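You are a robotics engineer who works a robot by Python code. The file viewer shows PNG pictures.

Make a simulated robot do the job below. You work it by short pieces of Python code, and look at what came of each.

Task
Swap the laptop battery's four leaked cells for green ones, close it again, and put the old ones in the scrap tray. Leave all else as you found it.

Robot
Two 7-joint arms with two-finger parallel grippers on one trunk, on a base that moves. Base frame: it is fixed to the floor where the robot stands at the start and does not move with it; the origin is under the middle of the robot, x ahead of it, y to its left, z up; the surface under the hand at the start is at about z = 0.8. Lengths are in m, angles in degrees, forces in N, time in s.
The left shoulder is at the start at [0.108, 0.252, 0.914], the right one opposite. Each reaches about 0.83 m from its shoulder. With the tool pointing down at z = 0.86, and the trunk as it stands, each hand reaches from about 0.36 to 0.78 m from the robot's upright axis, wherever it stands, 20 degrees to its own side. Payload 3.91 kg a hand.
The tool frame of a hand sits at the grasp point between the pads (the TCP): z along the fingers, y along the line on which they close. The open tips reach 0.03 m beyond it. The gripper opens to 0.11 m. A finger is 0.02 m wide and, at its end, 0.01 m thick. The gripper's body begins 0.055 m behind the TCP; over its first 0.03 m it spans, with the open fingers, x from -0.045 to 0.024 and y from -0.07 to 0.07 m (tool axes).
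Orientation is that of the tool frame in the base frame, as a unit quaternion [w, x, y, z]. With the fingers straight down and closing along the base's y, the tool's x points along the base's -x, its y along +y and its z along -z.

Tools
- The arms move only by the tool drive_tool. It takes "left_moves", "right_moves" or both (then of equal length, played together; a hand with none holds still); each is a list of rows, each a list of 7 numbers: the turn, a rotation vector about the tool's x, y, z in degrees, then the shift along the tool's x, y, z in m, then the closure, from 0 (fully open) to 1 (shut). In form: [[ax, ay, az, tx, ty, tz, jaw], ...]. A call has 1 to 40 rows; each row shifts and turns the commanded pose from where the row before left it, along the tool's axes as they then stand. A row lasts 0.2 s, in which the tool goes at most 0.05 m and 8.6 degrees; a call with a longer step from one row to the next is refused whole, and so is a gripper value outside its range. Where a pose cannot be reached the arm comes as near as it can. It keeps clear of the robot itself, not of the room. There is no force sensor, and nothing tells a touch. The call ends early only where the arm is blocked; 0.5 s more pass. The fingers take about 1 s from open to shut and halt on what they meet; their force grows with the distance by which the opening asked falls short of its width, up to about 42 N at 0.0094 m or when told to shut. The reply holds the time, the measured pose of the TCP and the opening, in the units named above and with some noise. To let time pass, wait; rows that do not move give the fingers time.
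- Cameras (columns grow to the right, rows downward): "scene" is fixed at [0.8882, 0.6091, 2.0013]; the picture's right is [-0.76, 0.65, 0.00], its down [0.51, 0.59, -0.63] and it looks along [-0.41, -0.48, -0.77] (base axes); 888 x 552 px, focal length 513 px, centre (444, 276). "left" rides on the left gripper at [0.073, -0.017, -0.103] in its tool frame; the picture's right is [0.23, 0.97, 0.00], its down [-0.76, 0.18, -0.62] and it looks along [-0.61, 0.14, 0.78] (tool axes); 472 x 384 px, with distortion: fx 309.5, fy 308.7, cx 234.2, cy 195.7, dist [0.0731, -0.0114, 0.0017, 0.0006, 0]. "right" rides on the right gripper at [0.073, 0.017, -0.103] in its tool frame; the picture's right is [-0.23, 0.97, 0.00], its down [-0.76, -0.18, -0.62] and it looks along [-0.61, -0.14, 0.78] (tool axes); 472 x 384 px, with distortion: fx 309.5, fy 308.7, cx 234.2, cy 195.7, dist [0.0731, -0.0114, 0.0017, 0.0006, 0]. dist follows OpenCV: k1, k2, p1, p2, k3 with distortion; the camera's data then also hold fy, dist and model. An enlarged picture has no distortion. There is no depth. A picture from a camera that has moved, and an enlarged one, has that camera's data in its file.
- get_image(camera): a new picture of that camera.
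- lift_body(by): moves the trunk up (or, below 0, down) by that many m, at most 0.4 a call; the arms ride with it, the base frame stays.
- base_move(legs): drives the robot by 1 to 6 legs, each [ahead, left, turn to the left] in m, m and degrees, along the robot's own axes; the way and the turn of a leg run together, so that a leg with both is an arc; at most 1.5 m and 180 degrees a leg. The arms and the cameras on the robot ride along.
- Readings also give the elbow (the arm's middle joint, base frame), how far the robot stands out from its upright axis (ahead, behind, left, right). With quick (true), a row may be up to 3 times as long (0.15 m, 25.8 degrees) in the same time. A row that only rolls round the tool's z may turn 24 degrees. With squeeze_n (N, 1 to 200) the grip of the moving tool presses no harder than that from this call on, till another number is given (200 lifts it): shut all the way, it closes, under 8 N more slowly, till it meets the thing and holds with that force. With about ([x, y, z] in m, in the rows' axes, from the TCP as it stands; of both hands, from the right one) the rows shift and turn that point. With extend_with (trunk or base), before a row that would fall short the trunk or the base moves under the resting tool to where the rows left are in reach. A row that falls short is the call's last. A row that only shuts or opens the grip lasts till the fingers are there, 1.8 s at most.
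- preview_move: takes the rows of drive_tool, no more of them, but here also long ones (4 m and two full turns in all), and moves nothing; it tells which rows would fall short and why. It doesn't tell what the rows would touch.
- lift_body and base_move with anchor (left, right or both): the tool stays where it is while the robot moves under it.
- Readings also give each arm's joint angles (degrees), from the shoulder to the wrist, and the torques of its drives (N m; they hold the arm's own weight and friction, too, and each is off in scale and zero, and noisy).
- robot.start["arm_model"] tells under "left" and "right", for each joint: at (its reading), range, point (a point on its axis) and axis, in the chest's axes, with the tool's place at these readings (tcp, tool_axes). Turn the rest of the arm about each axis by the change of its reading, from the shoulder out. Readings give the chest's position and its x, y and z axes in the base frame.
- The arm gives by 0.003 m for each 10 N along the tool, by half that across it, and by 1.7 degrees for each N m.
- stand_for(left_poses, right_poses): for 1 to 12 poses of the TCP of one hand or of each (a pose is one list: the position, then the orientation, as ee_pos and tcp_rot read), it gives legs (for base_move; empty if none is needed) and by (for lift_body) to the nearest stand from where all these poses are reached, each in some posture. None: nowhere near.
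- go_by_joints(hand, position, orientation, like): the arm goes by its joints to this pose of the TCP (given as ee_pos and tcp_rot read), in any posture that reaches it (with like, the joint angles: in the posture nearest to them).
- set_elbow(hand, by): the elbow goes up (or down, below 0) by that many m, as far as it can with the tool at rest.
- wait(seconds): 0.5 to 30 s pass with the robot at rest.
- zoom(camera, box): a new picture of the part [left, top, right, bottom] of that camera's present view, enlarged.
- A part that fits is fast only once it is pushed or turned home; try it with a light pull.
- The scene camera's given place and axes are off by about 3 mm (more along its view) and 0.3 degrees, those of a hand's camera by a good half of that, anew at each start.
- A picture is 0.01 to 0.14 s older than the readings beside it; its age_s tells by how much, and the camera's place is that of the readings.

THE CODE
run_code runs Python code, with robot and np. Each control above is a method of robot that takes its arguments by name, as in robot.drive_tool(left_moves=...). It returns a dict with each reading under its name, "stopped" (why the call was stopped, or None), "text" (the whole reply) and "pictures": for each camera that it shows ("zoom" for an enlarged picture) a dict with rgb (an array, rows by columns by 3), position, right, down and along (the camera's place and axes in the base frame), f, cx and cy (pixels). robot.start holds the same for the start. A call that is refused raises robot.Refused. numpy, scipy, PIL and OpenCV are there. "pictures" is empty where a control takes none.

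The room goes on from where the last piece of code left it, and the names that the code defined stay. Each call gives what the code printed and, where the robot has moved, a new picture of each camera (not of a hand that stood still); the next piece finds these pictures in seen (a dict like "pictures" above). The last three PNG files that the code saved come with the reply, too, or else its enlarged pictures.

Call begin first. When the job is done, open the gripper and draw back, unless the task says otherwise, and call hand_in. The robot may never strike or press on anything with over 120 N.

Request:
begin()

```text
The code runs in /workdir/runs/start0.
time: 0.0
left_ee_pos: [0.4614, 0.3749, 0.9732]
left_tcp_rot: [0.0, -0.001, 1.0, 0.0]
left_finger_gap: 0.1099
left_joint angles: [27.6, 128.7, 31.1, 102.0, 129.8, -94.0, 28.8]
left_joint torques: [11.71, 11.01, 5.93, -3.94, 0.15, 0.05, 0.0]
left_elbow: [0.1834, 0.5025, 1.1248]
right_ee_pos: [0.3988, -0.3992, 1.0226]
right_tcp_rot: [0.001, 0.001, 1.0, 0.0]
right_finger_gap: 0.1098
right_joint angles: [40.4, 123.8, 29.9, 103.6, 131.5, -105.7, 28.8]
right_joint torques: [7.98, 11.17, 6.03, -3.51, 0.0, -0.09, 0.03]
right_elbow: [0.1376, -0.5192, 1.1098]
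trunk travel left (down, up): [-0.175, 0.339]
robot x, y, heading: [0.0005, -0.0001, -0.1]
stands out: [0.511, 0.324, 0.582, 0.6]
chest position: [0.0932, -0.0007, 0.9249]
chest axes: [[0.761, 0.0, -0.6488], [0.0, 1.0, 0.0], [0.6488, 0.0, 0.761]]
at 0 s; pictures: scene, right, left
```

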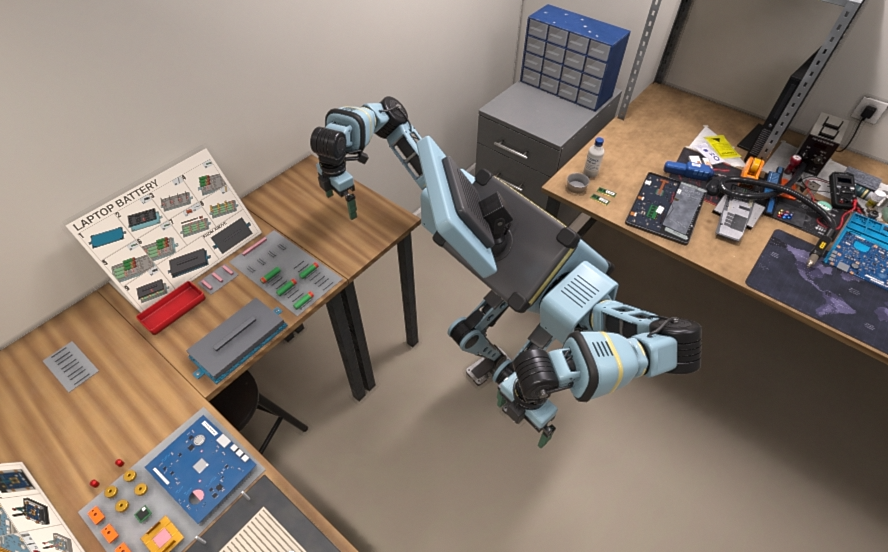

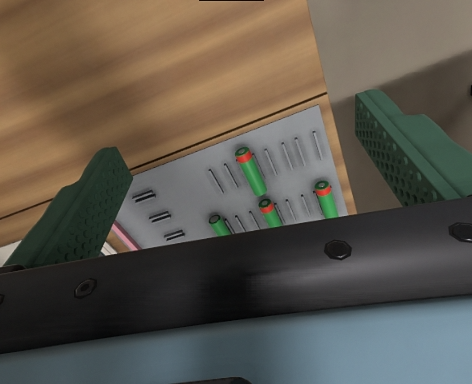

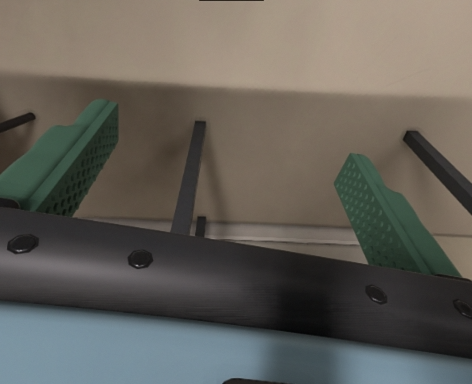

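```python
r=robot.zoom(camera="scene", box=[60,140,270,320])
r=robot.zoom(camera="scene", box=[170,280,310,400])
r=robot.zoom(camera="scene", box=[190,220,350,330])
print(robot.start.keys()); print(robot.start['arm_model'])
p=robot.start['pictures']['scene']; print({k:v for k,v in p.items() if k!='rgb'})
```

```text
dict_keys(['stopped', 'text', 'time', 'left_ee_pos', 'left_tcp_rot', 'left_finger_gap', 'left_joint angles', 'left_joint torques', 'left_elbow', 'right_ee_pos', 'right_tcp_rot', 'right_finger_gap', 'right_joint angles', 'right_joint torques', 'right_elbow', 'trunk travel left (down, up)', 'robot x, y, heading', 'stands out', 'chest position', 'chest axes', 'pictures', 'arm_model'])
{'left': {'at': [27.58, 128.74, 31.11, 102.03, 129.8, -94.01, 28.76], 'range': [[-66.0, 170.0], [-23.0, 147.0], [-147.0, 147.0], [2.0, 144.0], [-164.0, 164.0], [-115.0, 115.0], [-172.0, 172.0]], 'point': [[0.02, 0.182, 0.0], [0.02, 0.252, 0.0], [-0.0089, 0.3299, 0.0554], [-0.0592, 0.5019, 0.2072], [-0.0032, 0.4757, 0.2893], [0.1263, 0.3757, 0.4191], [0.162, 0.3756, 0.3773]], 'axis': [[0.0, -1.0, 0.0], [0.8864, 0.0, 0.4629], [0.2897, -0.78, -0.5547], [0.7672, 0.5358, -0.3527], [-0.6201, 0.4788, -0.6215], [-0.3651, -0.8773, -0.3117], [-0.6494, 0.0, 0.7605]], 'slides': [False, False, False, False, False, False, False], 'tcp': [0.2497, 0.3756, 0.2746], 'tool_axes': [[-0.7605, -0.0013, -0.6494], [-0.0009, 1.0, -0.0008], [0.6494, 0.0, -0.7605]]}, 'right': {'at': [40.43, 123.77, 29.86, 103.58, 131.45, -105.71, 28.81], 'range': [[-66.0, 170.0], [-23.0, 147.0], [-147.0, 147.0], [2.0, 144.0], [-164.0, 164.0], [-115.0, 115.0], [-172.0, 172.0]], 'point': [[0.02, -0.182, 0.0], [0.02, -0.252, 0.0], [-0.016, -0.335, 0.0422], [-0.0882, -0.5203, 0.1672], [-0.0502, -0.497, 0.2597], [0.047, -0.4, 0.4172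], [0.0827, -0.4, 0.3754]], 'axis': [[0.0, -1.0, 0.0], [-0.7612, 0.0, -0.6485], [-0.3605, -0.8312, 0.4232], [-0.8465, 0.4821, 0.2258], [0.4654, 0.4642, 0.7536], [0.3666, -0.8761, 0.3132], [0.6495, 0.0, -0.7604]], 'slides': [False, False, False, False, False, False, False], 'tcp': [0.1704, -0.4, 0.2727], 'tool_axes': [[-0.7604, -0.0003, -0.6495], [-0.0002, 1.0, -0.0002], [0.6495, 0.0, -0.7604]]}}
{'position': array([0.8882, 0.6091, 2.0013]), 'right': array([-0.7563,  0.6542,  0.    ]), 'down': array([ 0.5065,  0.5856, -0.6329]), 'along': array([-0.4141, -0.4787, -0.7742]), 'f': 513.0, 'cx': 444.0, 'cy': 276.0, 'age_s': 0.111}
at 0 s; pictures: 002_zoom.png, 003_zoom.png, 004_zoom.png
```

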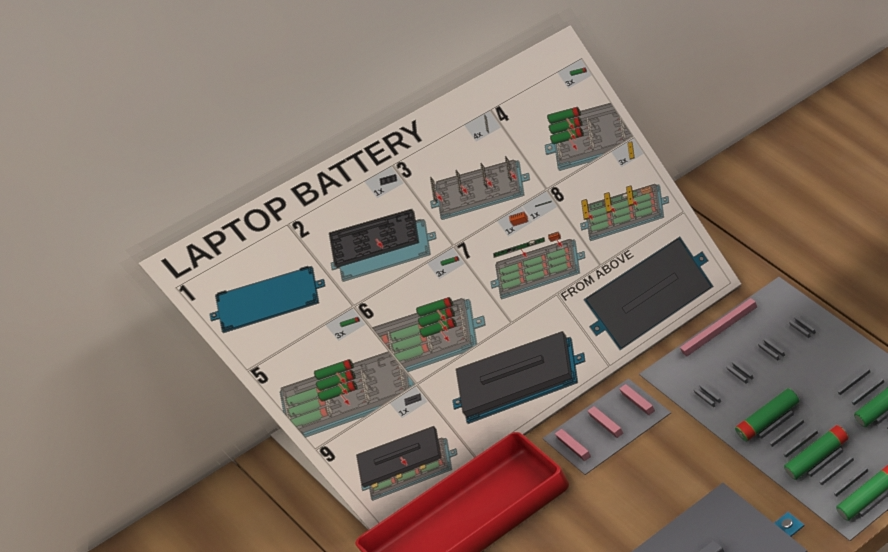

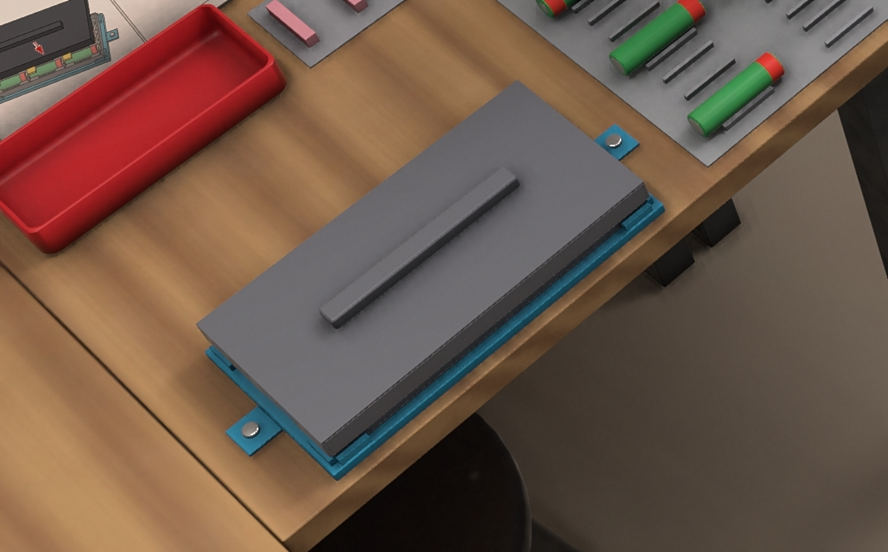

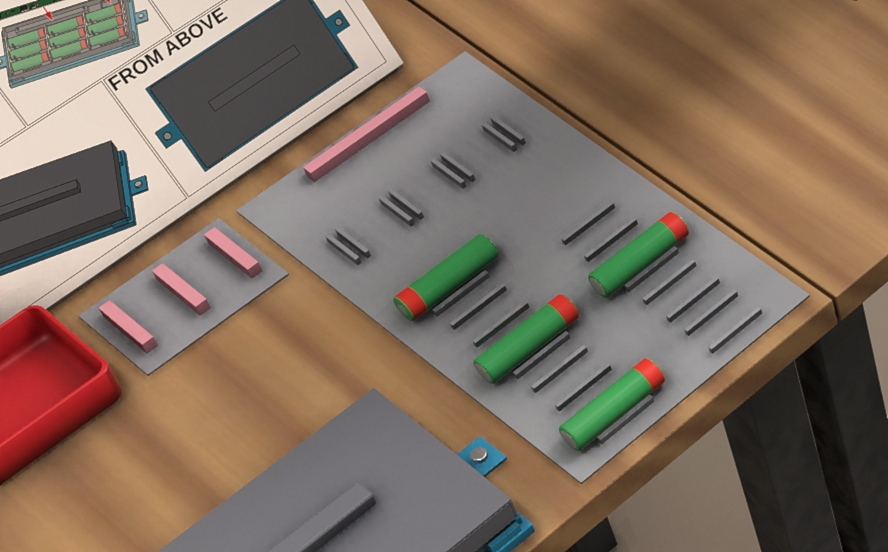

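```python
r=robot.zoom(camera="scene", box=[140,160,240,230])
r=robot.zoom(camera="scene", box=[90,200,190,280])
r=robot.zoom(camera="scene", box=[155,190,255,260])
```

```text
at 0 s; pictures: 005_zoom.png, 006_zoom.png, 007_zoom.png
```

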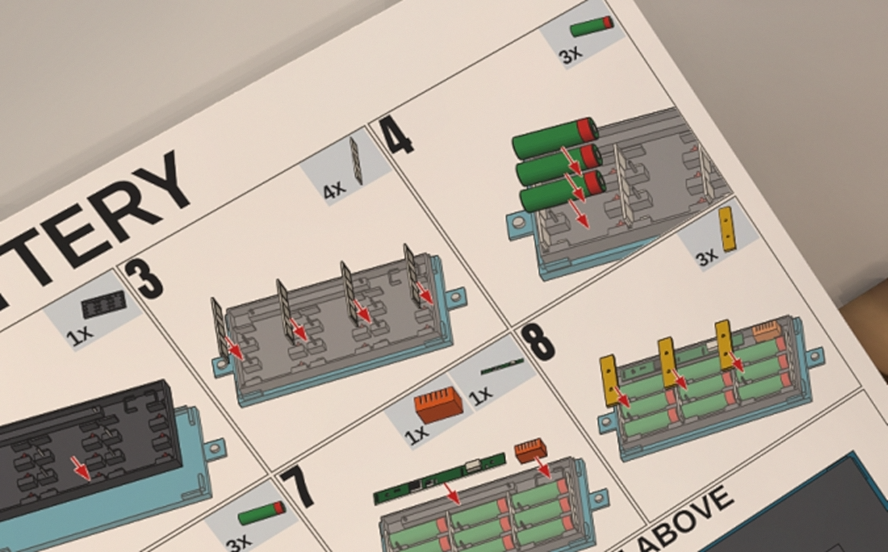

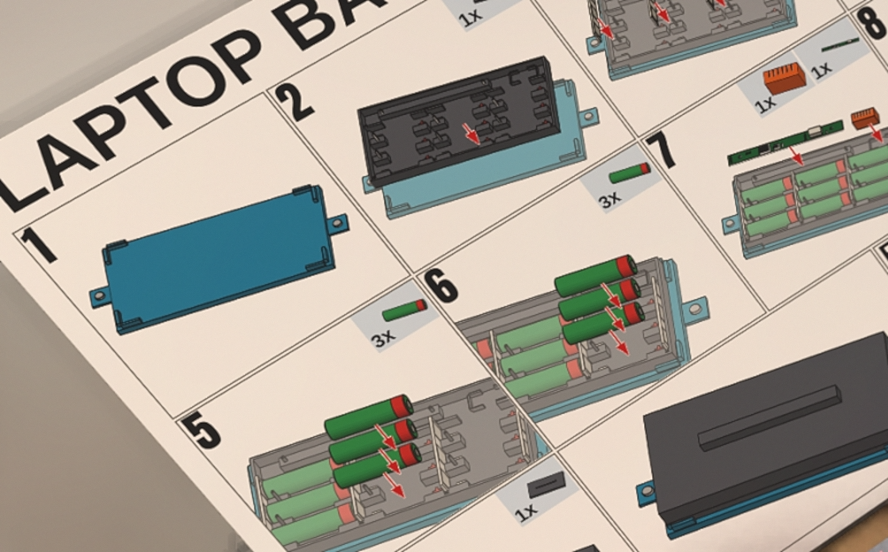

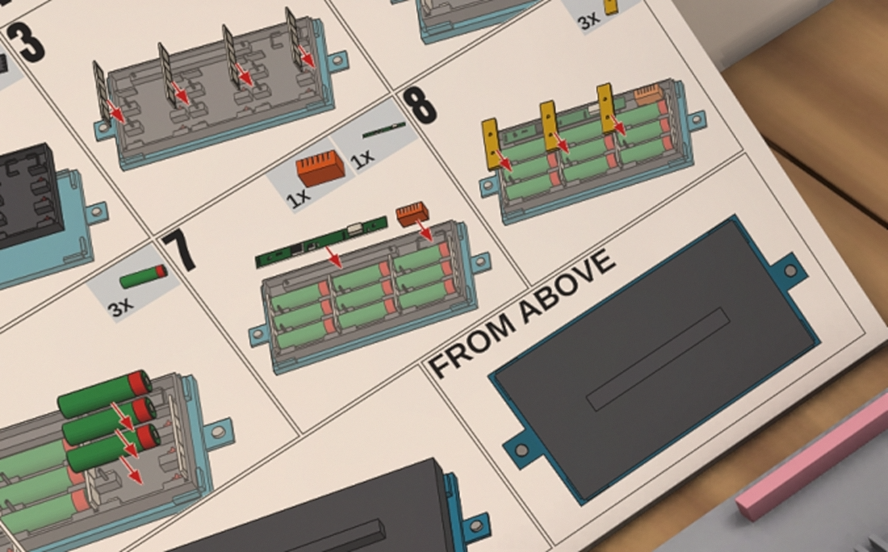

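```python
import numpy as np, cv2
from scipy.spatial.transform import Rotation as Rot
from PIL import Image
np.set_printoptions(precision=4, suppress=True)
def ray(p,u,v):
    if 'dist' in p and p.get('dist') is not None:
        K=np.array([[p['f'],0,p['cx']],[0,p.get('fy',p['f']),p['cy']],[0,0,1]],float)
        x,y=cv2.undistortPoints(np.array([[[u,v]]],float),K,np.array(p['dist'],float))[0,0]
    else:
        x=(u-p['cx'])/p['f']; y=(v-p['cy'])/p['f']
    d=np.array(p['along'])+x*np.array(p['right'])+y*np.array(p['down'])
    return np.array(p['position']),d/np.linalg.norm(d)
def bp(p,u,v,z):
    o,d=ray(p,u,v); return o+d*(z-o[2])/d[2]
def proj(p,X):
    X=np.array(X,float)-np.array(p['position'])
    c=np.array([X@np.array(p['right']),X@np.array(p['down']),X@np.array(p['along'])])
    if 'dist' in p and p.get('dist') is not None:
        K=np.array([[p['f'],0,p['cx']],[0,p.get('fy',p['f']),p['cy']],[0,0,1]],float)
        return cv2.projectPoints(c[None],np.zeros(3),np.zeros(3),K,np.array(p['dist'],float))[0][0,0]
    return np.array([p['cx']+p['f']*c[0]/c[2],p['cy']+p['f']*c[1]/c[2]])
def tri(*obs):
    A=np.zeros((3,3));b=np.zeros(3);L=[]
    for p,u,v in obs:
        o,d=ray(p,u,v);M=np.eye(3)-np.outer(d,d);A+=M;b+=M@o;L.append((o,M))
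    X=np.linalg.solve(A,b)
    return X,[round(float(np.linalg.norm(M@(X-o))),4) for o,M in L]
S=robot.start['pictures']['scene']
for n,(u,v) in dict(tabL=(209.5,373),tabR=(267,311),lidFL=(222,375),tray=(172,307),tray1=(137,318),tray2=(188,281),tray3=(205,297),tray4=(153,334),edge1=(206,400),edge2=(350,281),edge3=(420,221),backR=(311,155),back=(110,283),card1=(135,305),card2=(260,232),mat1=(298,316),mat2=(343,280),mat3=(274,230),mat4=(230,262),gm=(70,366),stool=(235,400), otherTable=(350,552)).items():
    print(n,bp(S,u,v,0.8))
R=robot.start['pictures']['right']; print({k:v for k,v in R.items() if k!='rgb'})
```

```text
tabL [ 0.925  -0.2873  0.8   ]
tabR [ 0.7139 -0.3675  0.8   ]
lidFL [ 0.9029 -0.2604  0.8   ]
tray [ 0.9141 -0.5593  0.8   ]
tray1 [ 1.0045 -0.5867  0.8   ]
tray2 [ 0.8393 -0.6216  0.8   ]
tray3 [ 0.8266 -0.5312  0.8   ]
tray4 [ 0.9907 -0.5039  0.8   ]
edge1 [ 0.9649 -0.221   0.8   ]
edge2 [ 0.4717 -0.3036  0.8   ]
edge3 [ 0.1518 -0.3639  0.8   ]
backR [ 0.2394 -0.9027  0.8   ]
back [ 1.019  -0.7668  0.8   ]
card1 [ 0.9921 -0.6362  0.8   ]
card2 [ 0.5774 -0.665   0.8   ]
mat1 [ 0.6557 -0.2942  0.8   ]
mat2 [ 0.4854 -0.3205  0.8   ]
mat3 [ 0.5384 -0.6434  0.8   ]
mat4 [ 0.7098 -0.6091  0.8   ]
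gm [ 1.1951 -0.5483  0.8   ]
stool [ 0.9095 -0.1731  0.8   ]
otherTable [0.8849 0.3036 0.8   ]
{'position': array([ 0.3272, -0.3817,  1.1267]), 'right': array([ 0.2263,  0.974 , -0.0003]), 'down': array([ 0.7616, -0.1768,  0.6235]), 'along': array([ 0.6073, -0.1413, -0.7819]), 'f': 309.5, 'cx': 234.2, 'cy': 195.7, 'fy': 308.7, 'dist': array([ 0.0731, -0.0114,  0.0017,  0.0006,  0.    ]), 'model': 'radial', 'age_s': 0.088}
at 0 s; pictures: none, as the robot has not moved
```

```python
r=robot.zoom(camera="scene", box=[180,220,640,510])
r=robot.zoom(camera="scene", box=[0,300,250,460])
for n,(u,v) in dict(leg1=(360,398),leg2=(372,388),leg3=(412,345),stoolfoot=(305,428),wheel=(478,378),cab=(545,215)).items():
    print(n,bp(S,u,v,0.0))
print(bp(S,258,395,0.45),bp(S,258,395,0.55))
def quat(yaw):
    R=Rot.from_euler('z',yaw,degrees=True)*Rot.from_quat([0,1,0,0])
    x,y,z,w=R.as_quat(); return [w,x,y,z]
poses=[[0.82,-0.33,0.83]+quat(10),[0.92,-0.31,0.83]+quat(10),[0.92,-0.56,0.85]+quat(10),[0.6,-0.35,0.81]+quat(10),[0.76,-0.58,0.81]+quat(-80),[0.9,-0.33,0.83]+quat(-80)]
print(robot.stand_for(right_poses=poses)['text'])
print(robot.stand_for(left_poses=poses)['text'])
```

```text
leg1 [ 0.5207 -0.3574  0.    ]
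leg2 [ 0.4553 -0.3619  0.    ]
leg3 [ 0.1923 -0.4174  0.    ]
stoolfoot [ 0.7652 -0.3948  0.    ]
wheel [ 0.0799 -0.1     0.    ]
cab [-0.8963 -0.5922  0.    ]
[ 0.8505 -0.3679  0.45  ] [ 0.8529 -0.3049  0.55  ]
legs: [[0.525, 0.075, 0.0]]
by: -0.1
legs: [[0.45, 0.0, 0.0], [0.0, 0.0, -90.0]]
by: 0.0
at 0 s; pictures: scene, 008_zoom.png, 009_zoom.png
```

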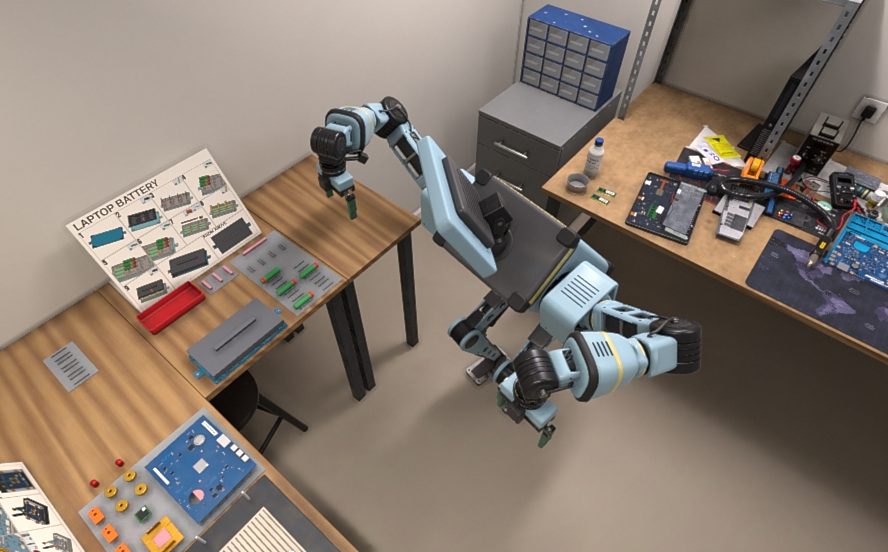

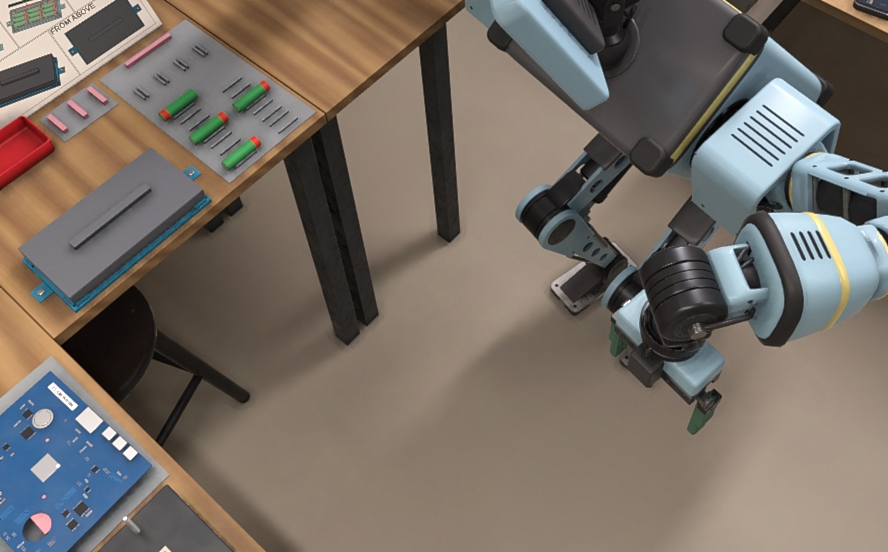

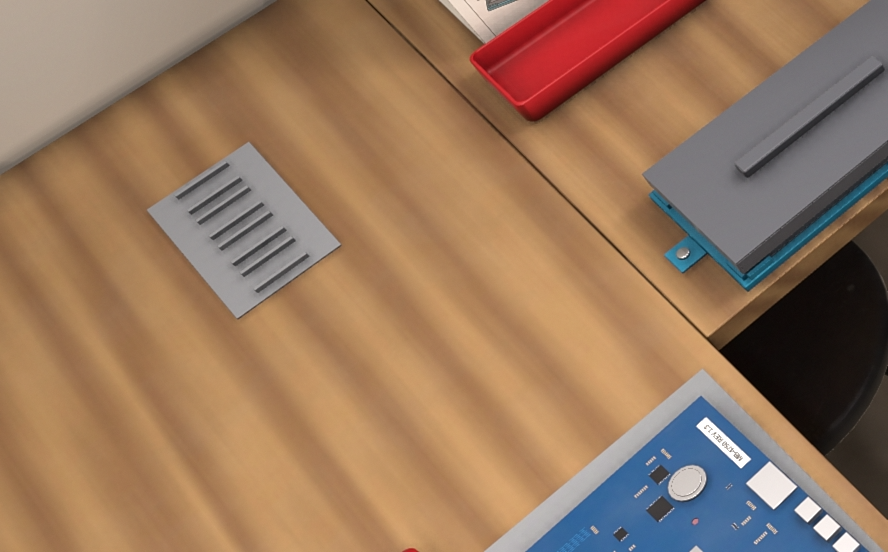

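```python
from scipy.optimize import least_squares
AM=robot.start['arm_model']
def fk(side,q):
    m=AM[side];T=np.eye(4)
    for a,p,qi,q0 in zip(m['axis'],m['point'],q,m['at']):
        R=Rot.from_rotvec(np.array(a)/np.linalg.norm(a)*np.radians(qi-q0)).as_matrix()
        Ti=np.eye(4);Ti[:3,:3]=R;Ti[:3,3]=np.array(p)-R@np.array(p);T=T@Ti
    return T[:3,:3]@np.array(m['tcp'])+T[:3,3], T[:3,:3]@np.array(m['tool_axes']).T
def Rdown(yaw): return (Rot.from_euler('z',yaw,degrees=True)*Rot.from_quat([0,1,0,0])).as_matrix()
C0=np.array(robot.start['chest position']);CA=np.array(robot.start['chest axes']).T
def ik(side,pos,R,base,q0=None,dz=0):
    Rb=Rot.from_euler('z',base[2],degrees=True).as_matrix()
    c=Rb@C0+np.array([base[0],base[1],dz]);A=Rb@CA
    pl=A.T@(np.array(pos)-c);Rl=A.T@R
    rg=np.array(AM[side]['range']);q0=np.array(AM[side]['at'] if q0 is None else q0)
    def f(q):
        p,Rq=fk(side,q)
        return np.r_[(p-pl)*100,Rot.from_matrix(Rl.T@Rq).as_rotvec()*20,(q-q0)*0.0005]
    s=least_squares(f,np.clip(q0,rg[:,0]+4,rg[:,1]-4),bounds=(rg[:,0]+3,rg[:,1]-3),max_nfev=60)
    return s.x,np.linalg.norm(s.fun[:6])
tg=[([0.82,-0.33,0.83],10),([0.92,-0.31,0.83],10),([0.92,-0.56,0.85],10),([0.57,-0.36,0.81],10),([0.63,-0.45,0.81],10),([0.76,-0.58,0.81],-80),([0.9,-0.33,0.83],-80),([0.82,-0.33,1.0],10)]
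for base in [(0.25,0.03,0),(0.3,0.05,-15),(0.35,0.1,-30)]:
    print(base)
    for p,y in tg:
        q,e=ik('right',p,Rdown(y),base); print('  ',p,y,np.round(q),round(e,2))
```

```text
(0.25, 0.03, 0)
   [0.82, -0.33, 0.83] 10 [  0. 136.  34.  93. 124. -74.  17.] 0.0
   [0.92, -0.31, 0.83] 10 [-25. 144.  63.  62. 113. -88.  11.] 0.0
   [0.92, -0.56, 0.85] 10 [-36. 144.  89.  12.  86. -98. -35.] 1.81
   [0.57, -0.36, 0.81] 10 [  17.   81.   49.  141.  106. -112.   39.] 0.31
   [0.63, -0.45, 0.81] 10 [  13.   82.   49.  122.   95. -112.   18.] 0.0
   [0.76, -0.58, 0.81] -80 [ 12. 119.  11.  75. 120. -79.  72.] 0.0
   [0.9, -0.33, 0.83] -80 [-15. 144.  44.  69. 125. -80.  98.] 0.0
   [0.82, -0.33, 1.0] 10 [  9. 144.  39.  73. 133. -96.   8.] 0.0
(0.3, 0.05, -15)
   [0.82, -0.33, 0.83] 10 [-19. 144.  63.  87. 114. -83.  19.] 0.0
   [0.92, -0.31, 0.83] 10 [-39. 144.  90.  79.  96. -87.  19.] 5.72
   [0.92, -0.56, 0.85] 10 [-38. 144.  90.  41.  90. -92. -20.] 4.76
   [0.57, -0.36, 0.81] 10 [ 27. 112.  25. 139. 112. -81.  29.] 0.0
   [0.63, -0.45, 0.81] 10 [ 20. 114.  23. 118. 110. -81.  11.] 0.0
   [0.76, -0.58, 0.81] -80 [ -5. 136.  23.  70. 132. -74.  66.] 0.0
   [0.9, -0.33, 0.83] -80 [-39. 144.  90.  77.  97. -91. 107.] 3.85
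   [0.82, -0.33, 1.0] 10 [ -20.  144.   90.   76.  110. -108.   19.] 2.2
(0.35, 0.1, -30)
   [0.82, -0.33, 0.83] 10 [-37. 144.  90.  92.  99. -88.  16.] 4.64
   [0.92, -0.31, 0.83] 10 [-40. 144.  90.  90.  96. -73.  15.] 11.94
   [0.92, -0.56, 0.85] 10 [-40. 144.  90.  59.  92. -78. -17.] 11.06
   [0.57, -0.36, 0.81] 10 [ 13. 126.  34. 130. 116. -72.  14.] 0.0
   [0.63, -0.45, 0.81] 10 [  3. 130.  35. 108. 118. -73.  -2.] 0.0
   [0.76, -0.58, 0.81] -80 [-41. 144.  89.  49.  93. -98.  63.] 0.02
   [0.9, -0.33, 0.83] -80 [-39. 144.  90.  88.  96. -77. 103.] 10.1
   [0.82, -0.33, 1.0] 10 [-20. 144.  90.  85. 112. -94.  13.] 7.66
at 0 s; pictures: none, as the robot has not moved
```

```python
for base in [(0.32,0.08,0),(0.38,0.1,0),(0.42,0.12,0),(0.4,0.12,-10),(0.35,0.08,10)]:
    print(base)
    for p,y in tg:
        q,e=ik('right',p,Rdown(y),base); print('  ',p,y,np.round(q),round(e,2))
```

```text
(0.32, 0.08, 0)
   [0.82, -0.33, 0.83] 10 [ 13. 122.  26. 105. 116. -79.  18.] 0.0
   [0.92, -0.31, 0.83] 10 [ -4. 137.  34.  82. 125. -76.   9.] 0.0
   [0.92, -0.56, 0.85] 10 [-22. 137.  29.  23. 135. -93. -40.] 0.0
   [0.57, -0.36, 0.81] 10 [ 89. 133. -46. 141. 118. -77.   5.] 1.54
   [0.63, -0.45, 0.81] 10 [ 85. 124. -47. 124. 111. -80.  -3.] 0.0
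   [0.76, -0.58, 0.81] -80 [ 37. 104.   1.  79. 104. -91.  70.] 0.0
   [0.9, -0.33, 0.83] -80 [  4. 142.  18.  86. 135. -69.  92.] 0.0
   [0.82, -0.33, 1.0] 10 [ 21. 132.  34.  87. 129. -99.  10.] 0.0
(0.38, 0.1, 0)
   [0.82, -0.33, 0.83] 10 [ 28. 110.  19. 116. 110. -87.  21.] 0.0
   [0.92, -0.31, 0.83] 10 [  6. 128.  29.  96. 120. -77.  13.] 0.0
   [0.92, -0.56, 0.85] 10 [ -4. 124.  25.  49. 123. -88. -32.] 0.0
   [0.57, -0.36, 0.81] 10 [106. 141. -60. 141. 117. -85.  -7.] 2.4
   [0.63, -0.45, 0.81] 10 [ 94. 134. -58. 127. 112. -79. -12.] 0.0
   [0.76, -0.58, 0.81] -80 [ 61. 112. -31.  85. 111. -84.  64.] 0.0
   [0.9, -0.33, 0.83] -80 [ 16. 133.  13.  99. 128. -69.  97.] 0.0
   [0.82, -0.33, 1.0] 10 [  33.  123.   30.   97.  126. -104.   13.] 0.0
(0.42, 0.12, 0)
   [0.82, -0.33, 0.83] 10 [  36.   91.   23.  121.  102. -106.   23.] 0.0
   [0.92, -0.31, 0.83] 10 [ 14. 120.  25. 104. 116. -80.  15.] 0.0
   [0.92, -0.56, 0.85] 10 [  5. 117.  22.  56. 117. -90. -31.] 0.0
   [0.57, -0.36, 0.81] 10 [ 128.  144.  -68.  141.  111. -103.  -10.] 1.81
   [0.63, -0.45, 0.81] 10 [ 96. 140. -64. 126. 113. -77. -21.] 0.0
   [0.76, -0.58, 0.81] -80 [ 62. 119. -42.  85. 119. -77.  56.] 0.0
   [0.9, -0.33, 0.83] -80 [ 25. 126.   9. 106. 122. -73.  99.] 0.0
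   [0.82, -0.33, 1.0] 10 [  42.  116.   28.  102.  124. -109.   15.] 0.0
(0.4, 0.12, -10)
   [0.82, -0.33, 0.83] 10 [ 12. 125.  30. 110. 117. -77.  14.] 0.0
   [0.92, -0.31, 0.83] 10 [ -4. 140.  37.  90. 125. -74.   8.] 0.0
   [0.92, -0.56, 0.85] 10 [-20. 138.  35.  35. 130. -90. -38.] 0.0
   [0.57, -0.36, 0.81] 10 [ 89. 133. -46. 141. 118. -76.  -5.] 1.33
   [0.63, -0.45, 0.81] 10 [ 73. 127. -41. 124. 115. -73. -13.] 0.0
   [0.76, -0.58, 0.81] -80 [ 22. 111.   9.  79. 111. -84.  63.] 0.0
   [0.9, -0.33, 0.83] -80 [  5. 144.  22.  93. 134. -67.  91.] 0.0
   [0.82, -0.33, 1.0] 10 [ 21. 133.  37.  92. 131. -97.   6.] 0.0
(0.35, 0.08, 10)
   [0.82, -0.33, 0.83] 10 [ 59. 115. -16. 118. 113. -83.  19.] 0.0
   [0.92, -0.31, 0.83] 10 [ 18. 116.  21.  99. 113. -83.  17.] 0.0
   [0.92, -0.56, 0.85] 10 [ 13. 112.  17.  53. 112. -93. -29.] 0.0
   [0.57, -0.36, 0.81] 10 [ 135.  144.  -68.  141.  112. -108.    1.] 2.51
   [0.63, -0.45, 0.81] 10 [107. 142. -68. 127. 109. -85. -12.] 0.0
   [0.76, -0.58, 0.81] -80 [ 72. 123. -53.  86. 120. -76.  60.] 0.0
   [0.9, -0.33, 0.83] -80 [ 30. 122.   3. 102. 119. -76. 102.] 0.0
   [0.82, -0.33, 1.0] 10 [  47.  114.   22.   99.  121. -112.   19.] 0.0
at 0 s; pictures: none, as the robot has not moved
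```

```python
r=robot.base_move(legs=[[0.31,0.10,0]]); print(r['text'])
```

```text
time: 2.5
left_ee_pos: [0.7696, 0.4746, 0.9728]
left_tcp_rot: [0.001, 0.002, 1.0, -0.001]
left_finger_gap: 0.1099
left_joint angles: [27.6, 128.7, 31.1, 102.0, 129.8, -94.0, 28.8]
left_joint torques: [11.93, 10.83, 5.95, -4.38, 0.16, -0.06, -0.02]
left_elbow: [0.492, 0.6007, 1.1267]
right_ee_pos: [0.7057, -0.3024, 1.0226]
right_tcp_rot: [0.0, 0.001, 1.0, 0.0]
right_finger_gap: 0.1098
right_joint angles: [40.4, 123.8, 29.9, 103.6, 131.4, -105.7, 28.8]
right_joint torques: [8.16, 11.04, 6.04, -3.66, -0.06, -0.05, 0.02]
right_elbow: [0.4392, -0.4216, 1.1116]
trunk travel left (down, up): [-0.175, 0.339]
robot x, y, heading: [0.3072, 0.1005, -0.1]
stands out: [0.512, 0.324, 0.582, 0.6]
chest position: [0.3994, 0.099, 0.9257]
chest axes: [[0.7607, -0.0019, -0.6491], [0.0024, 1.0, -0.0001], [0.6491, -0.0015, 0.7607]]
at 2 s; pictures: scene, right, left
```

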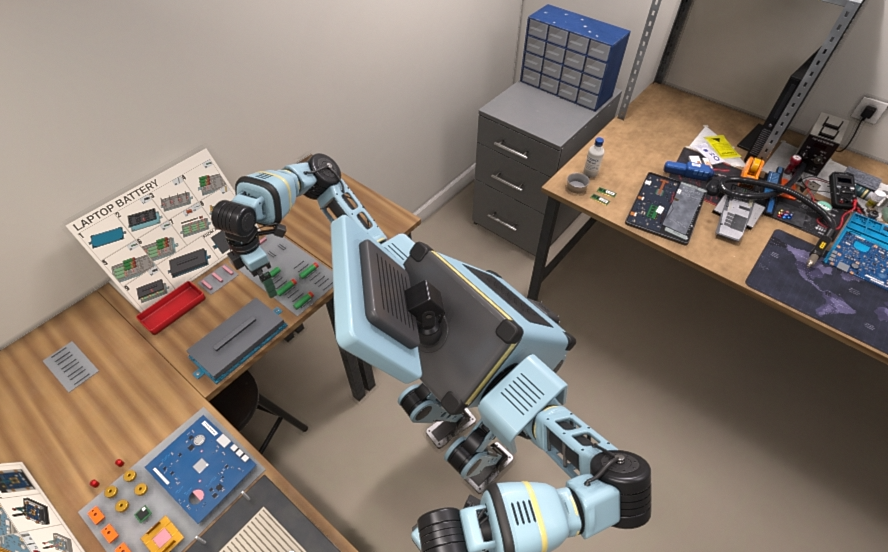

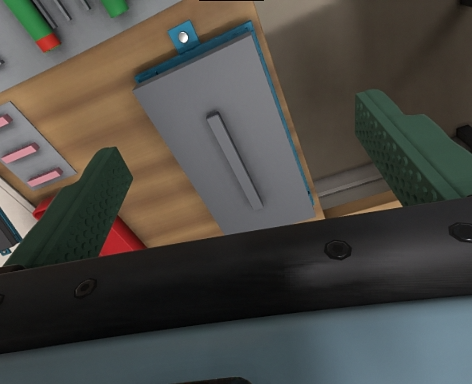

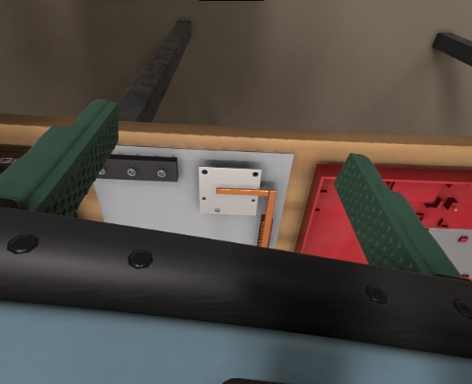

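```python
ST={'r':r,'jaw':0.0}
def q2R(q): return Rot.from_quat([q[1],q[2],q[3],q[0]]).as_matrix()
def cur():
    r=ST['r']; return np.array(r['right_ee_pos']),q2R(r['right_tcp_rot'])
def rows_to(p0,R0,p1,R1,jaw,step=0.04,astep=8,n=None):
    rv=Rot.from_matrix(R0.T@R1).as_rotvec(degrees=True); d=np.array(p1)-p0
    if n is None: n=max(1,int(np.ceil(max(np.linalg.norm(d)/step,np.linalg.norm(rv)/astep))))
    rows=[];R=R0.copy()
    for i in range(n):
        rows.append([*map(float,rv/n),*map(float,R.T@d/n),float(jaw)])
        R=R@Rot.from_rotvec(rv/n,degrees=True).as_matrix()
    return rows
def show(r):
    R=q2R(r['right_tcp_rot']); yaw=np.degrees(np.arctan2(-R[0,1],R[1,1]))
    print('t',r['time'],'pos',np.array(r['right_ee_pos']),'yaw %.1f'%yaw,'z',np.round(R[:,2],3),'gap',r['right_finger_gap'],'stop',r['stopped'])
    print('   q',r['right_joint angles'],'tq',r['right_joint torques'])
def drive(rows,quiet=False,**k):
    r=robot.drive_tool(right_moves=rows,**k); ST['r']=r; ST['jaw']=rows[-1][6]
    if not quiet or r['stopped']: show(r)
    if r['stopped']: print(r['text'][:600])
    return r
def go(p,R=None,jaw=None,step=0.04,astep=8,quiet=False,**k):
    p0,R0=cur()
    if R is None: R=R0
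    elif np.isscalar(R): R=Rdown(R)
    return drive(rows_to(p0,R0,p,R,ST['jaw'] if jaw is None else jaw,step,astep),quiet=quiet,**k)
def rel(d,step=0.04,jaw=None,quiet=False,**k):
    p0,R0=cur(); return drive(rows_to(p0,R0,p0+np.array(d),R0,ST['jaw'] if jaw is None else jaw,step),quiet=quiet,**k)
def grip(gap=None,jaw=None,**k):
    if jaw is None: jaw=float(np.clip(1-gap/0.11,0,1))
    return drive([[0,0,0,0,0,0,jaw]],**k)
def pic(cam='right'): return robot.get_image(camera=cam)['pictures'][cam]
def zoom(cam,box): return robot.zoom(camera=cam,box=[int(b) for b in box])['pictures']['zoom']
A1=seen['right']
r=go([0.80,-0.335,0.96],10)
print(r['text'], r['pictures'].keys())
A2=zoom('right',[60,0,400,270])
```

```text
t 3.5 pos [ 0.7999 -0.3348  0.9612] yaw 9.9 z [-0.006 -0.003 -1.   ] gap 0.1098 stop None
   q [21.6, 126.3, 31.0, 91.9, 124.6, -95.9, 9.6] tq [11.73, 11.51, 6.8, -2.99, -0.13, 0.0, 0.09]
time: 3.5
left_ee_pos: [0.7696, 0.4746, 0.9732]
left_tcp_rot: [0.002, 0.002, 1.0, -0.001]
left_finger_gap: 0.1099
left_joint angles: [27.6, 128.7, 31.1, 102.0, 129.8, -94.0, 28.8]
left_joint torques: [11.33, 11.17, 6.01, -3.91, 0.15, 0.03, 0.03]
left_elbow: [0.4904, 0.6004, 1.1215]
right_ee_pos: [0.7999, -0.3348, 0.9612]
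right_tcp_rot: [-0.003, -0.086, 0.996, -0.001]
right_finger_gap: 0.1098
right_joint angles: [21.6, 126.3, 31.0, 91.9, 124.6, -95.9, 9.6]
right_joint torques: [11.73, 11.51, 6.8, -2.99, -0.13, 0.0, 0.09]
right_elbow: [0.5049, -0.4127, 1.1035]
right joints allow a turn about the tool's z of: [170.0, -190.0]
trunk travel left (down, up): [-0.175, 0.339]
robot x, y, heading: [0.3076, 0.1006, -0.1]
stands out: [0.543, 0.324, 0.582, 0.588]
chest position: [0.3994, 0.099, 0.9258]
chest axes: [[0.761, -0.0019, -0.6487], [0.0025, 1.0, 0.0], [0.6487, -0.0016, 0.761]] dict_keys([])
at 3 s; pictures: scene, right, 016_zoom.png
```

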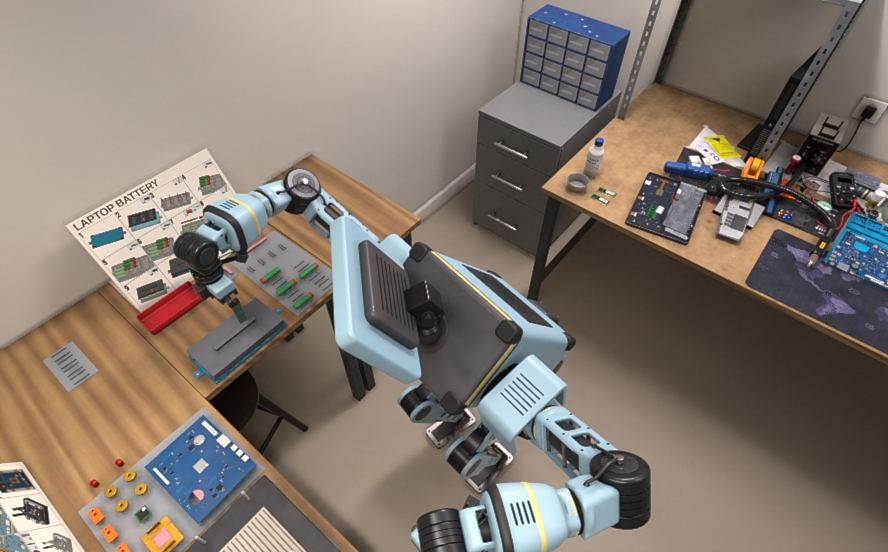

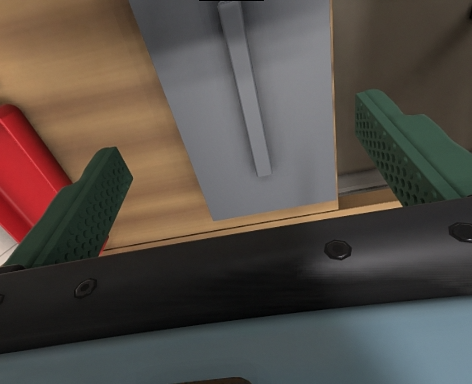

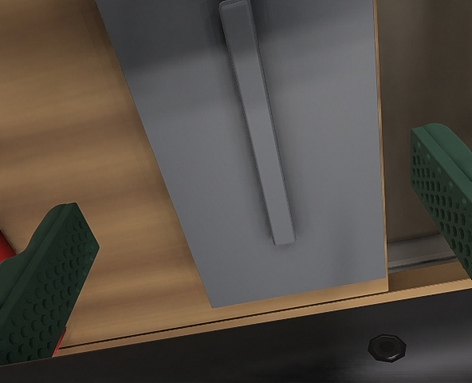

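```python
B1=seen['right']
def projN(p,X):
    X=X-np.array(p['position']);c=np.stack([X@np.array(p['right']),X@np.array(p['down']),X@np.array(p['along'])],-1)
    x=c[...,0]/c[...,2];y=c[...,1]/c[...,2]
    if p.get('dist') is not None:
        k1,k2,p1,p2,k3=p['dist'];r2=x*x+y*y;g=1+k1*r2+k2*r2*r2
        x,y=x*g+2*p1*x*y+p2*(r2+2*x*x),y*g+p1*(r2+2*y*y)+2*p2*x*y
    u=p['cx']+p['f']*x;v=p['cy']+p.get('fy',p['f'])*y
    u=np.where(c[...,2]>0,u,-1e4)
    return u,v
TH=10.0;O=np.array([0.82,-0.32])
def W(a,b,z):
    c,s=np.cos(np.radians(TH)),np.sin(np.radians(TH))
    return np.array([O[0]+a*c-b*s,O[1]+a*s+b*c,z])
def T(X):
    c,s=np.cos(np.radians(TH)),np.sin(np.radians(TH));d=np.array(X[:2])-O
    return np.array([d[0]*c+d[1]*s,-d[0]*s+d[1]*c,X[2]])
def ortho(p,z,ar,br,res=None,grid=0.01,name=None,gain=1.0):
    # picture: right = +a, up = +b
    if res is None: res=(ar[1]-ar[0])/1000
    a=np.arange(ar[0],ar[1],res);b=np.arange(br[1],br[0],-res);Aa,Bb=np.meshgrid(a,b)
    X=np.moveaxis(W(Aa,Bb,np.full_like(Aa,z)),0,-1)
    u,v=projN(p,X)
    im=cv2.remap(np.ascontiguousarray(p['rgb']),u.astype('f4'),v.astype('f4'),cv2.INTER_CUBIC)
    im=np.clip(im*float(gain),0,255).astype('u1')
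    if grid:
        ov=im.copy()
        for g in np.arange(np.ceil(ar[0]/grid),ar[1]/grid):
            x=int(round((g*grid-ar[0])/res));cv2.line(ov,(x,0),(x,im.shape[0]),(255,255,0),1)
        for g in np.arange(np.ceil(br[0]/grid),br[1]/grid):
            y=int(round((br[1]-g*grid)/res));cv2.line(ov,(0,y),(im.shape[1],y),(255,255,0),1)
        im=cv2.addWeighted(im,0.8,ov,0.2,0)
        for g in np.arange(np.ceil(ar[0]/grid),ar[1]/grid):
            x=int(round((g*grid-ar[0])/res));cv2.putText(im,'%d'%round(g*grid*1000),(x+1,11),0,0.35,(255,255,255),1,cv2.LINE_AA)
        for g in np.arange(np.ceil(br[0]/grid),br[1]/grid):
            y=int(round((br[1]-g*grid)/res));cv2.putText(im,'%d'%round(g*grid*1000),(1,y-2),0,0.35,(255,255,255),1,cv2.LINE_AA)
    if name: Image.fromarray(im).save(name)
    return im
r=go([0.73,-0.345,0.96],10)
B2=pic()
print(T(tri((A1,214,115),(B1,230,2))[0]),T(tri((A1,258,208),(B1,265,176))[0]),T(tri((A1,312,220),(B1,338,201))[0]))
print(tri((A1,258,208),(B1,265,176)))
ortho(B2,0.835,(-0.15,0.15),(-0.08,0.08),name='a.png');
ortho(B1,0.835,(-0.15,0.15),(-0.08,0.08),name='b.png');
ortho(S,0.835,(-0.15,0.15),(-0.08,0.08),name='c.png');
```

```text
t 4.4 pos [ 0.7306 -0.3453  0.958 ] yaw 10.3 z [ 0.005  0.007 -1.   ] gap 0.1098 stop None
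   q [36.7, 115.1, 26.5, 105.0, 120.9, -102.6, 15.0] tq [9.13, 12.88, 6.37, -2.55, 0.03, -0.11, 0.02]
[-0.0676 -0.0016  0.8389] [ 0.0623 -0.003   0.841 ] [0.088  0.0531 0.8606]
(array([ 0.8819, -0.3122,  0.841 ]), [0.0004, 0.0004])
at 4 s; pictures: scene, right, a.png, b.png, c.png
```

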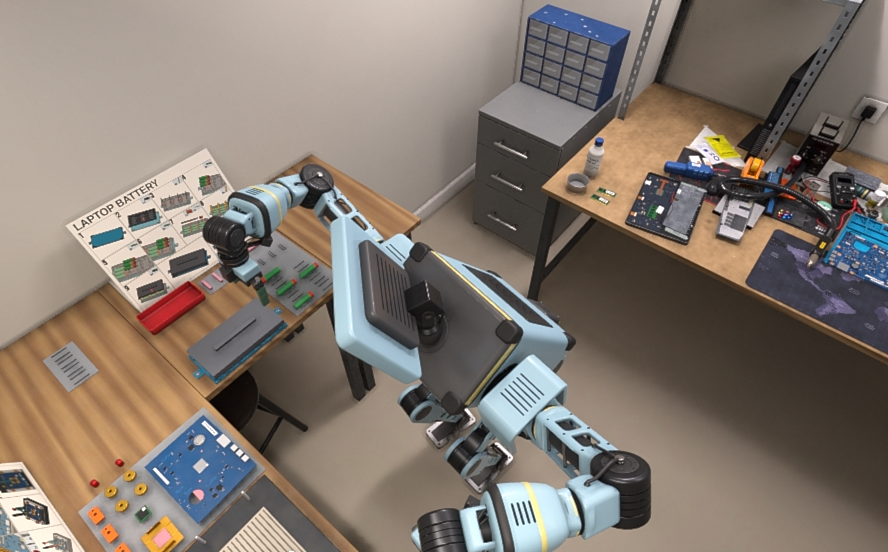

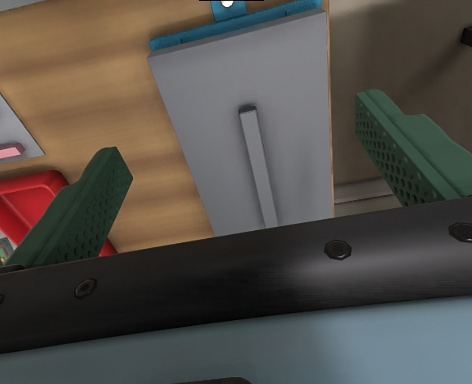

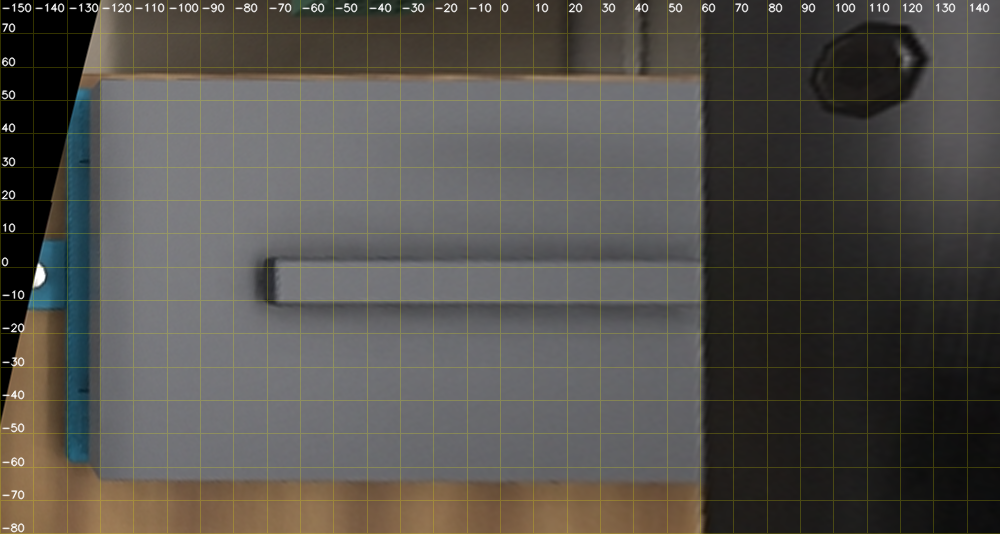

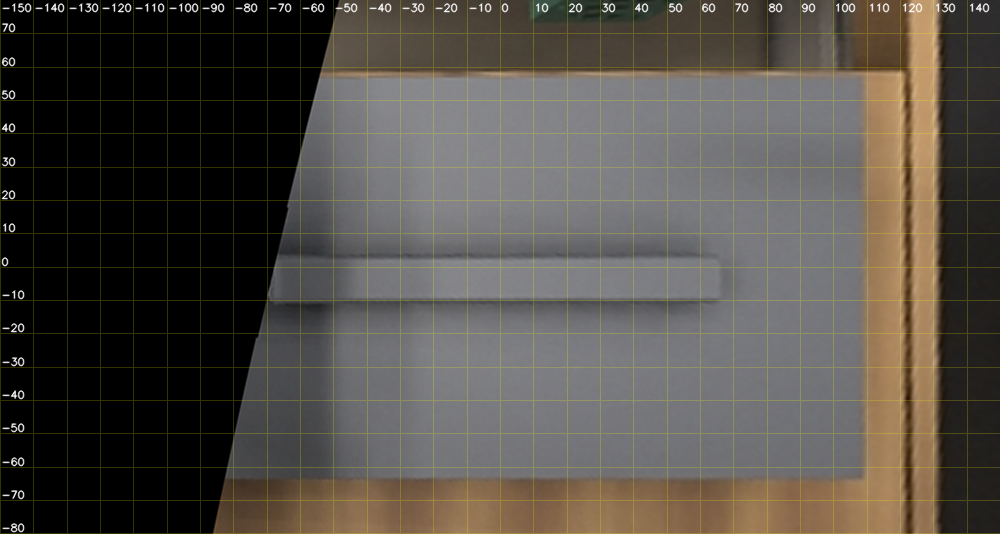

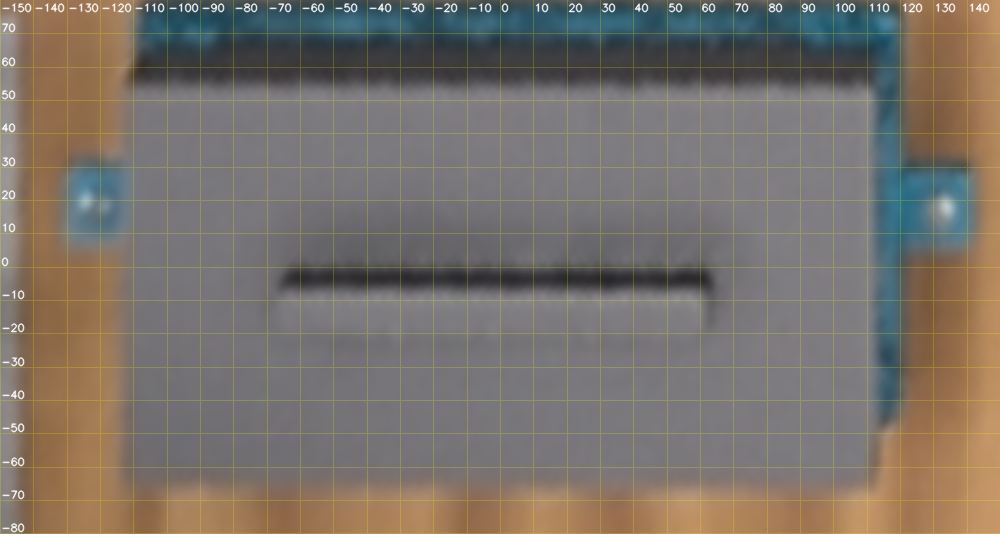

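```python
ortho(S,0.80,(-0.65,0.5),(-0.45,0.2),grid=0.05,name='a.png');
base=(0.307,0.1,0)
for p,y in [(W(-0.47,-0.15,0.85),-80),(W(-0.47,-0.15,0.85),10),(W(-0.5,-0.2,0.85),-40),(W(0.23,-0.05,0.85),-80),(W(0.23,-0.05,0.85),100),(W(0,-0.13,0.85),10)]:
    q,e=ik('right',p,Rdown(y),base); print('  ',p,y,np.round(q),round(e,2))
```

```text
[ 0.3832 -0.5493  0.85  ] -80 [ 131.  144.  -67.  110.   98. -112.   47.] 0.08
   [ 0.3832 -0.5493  0.85  ] 10 [ 131.  144.  -67.  110.   98. -112.  -43.] 0.08
   [ 0.3623 -0.6038  0.85  ] -40 [ 118.  144.  -70.   96.  101. -101.   -5.] 0.0
   [ 1.0552 -0.3293  0.85  ] -80 [-38. 144.  90.  41.  90. -93.  85.] 4.15
   [ 1.0552 -0.3293  0.85  ] 100 [-38. 144.  90.  41.  90. -93. -95.] 4.15
   [ 0.8426 -0.448   0.85  ] 10 [  9. 121.  24.  78. 118. -85.  -8.] 0.0
at 4 s; pictures: a.png
```

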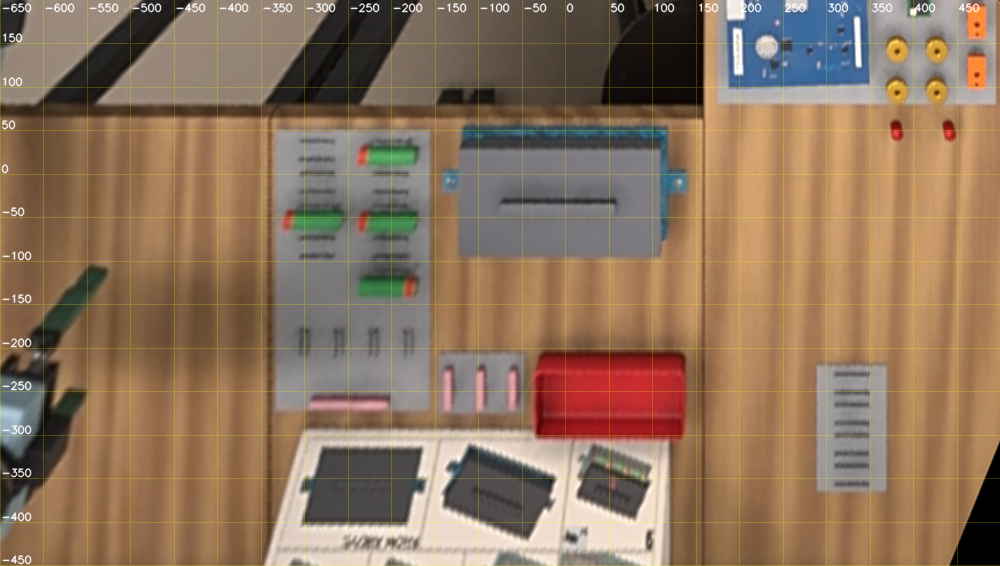

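```python
V={'A1':A1,'B1':B1,'B2':B2}
def view(name,a,b,z,yaw):
    r=go(W(a,b,z),yaw); robot.wait(seconds=0.5)
    V[name]=pic(); V[name+'z']=zoom('right',[90,0,390,244])
    return V[name]
view('C1',-0.19,-0.02,0.95,10)
view('C2',-0.19,-0.17,0.95,10)
Image.fromarray(np.hstack([V['C1']['rgb'],V['C2']['rgb']])).save('a.png')
print({k:v for k,v in V['C1z'].items() if k!='rgb'},V['C1z']['rgb'].shape)
```

```text
t 6.1 pos [ 0.6366 -0.3738  0.9522] yaw 9.9 z [-0.002 -0.002 -1.   ] gap 0.1098 stop None
   q [77.8, 113.0, -7.7, 116.9, 121.9, -108.0, 12.9] tq [4.48, 11.46, 5.89, -2.83, -0.07, -0.09, 0.01]
t 8.0 pos [ 0.6619 -0.5193  0.9499] yaw 10.0 z [ 0.004  0.    -1.   ] gap 0.1098 stop None
   q [66.4, 120.6, -18.0, 89.8, 117.8, -100.0, -19.3] tq [5.14, 15.38, 6.76, -2.22, -0.11, 0.02, 0.06]
{'position': array([ 0.5628, -0.368 ,  1.0547]), 'right': array([ 0.0584,  0.9983, -0.0026]), 'down': array([ 0.7811, -0.0441,  0.6229]), 'along': array([ 0.6217, -0.0383, -0.7823]), 'f': 493.6, 'cx': 227.2, 'cy': 305.6, 'age_s': 0.114} (383, 472, 3)
at 9 s; pictures: scene, right, a.png
```

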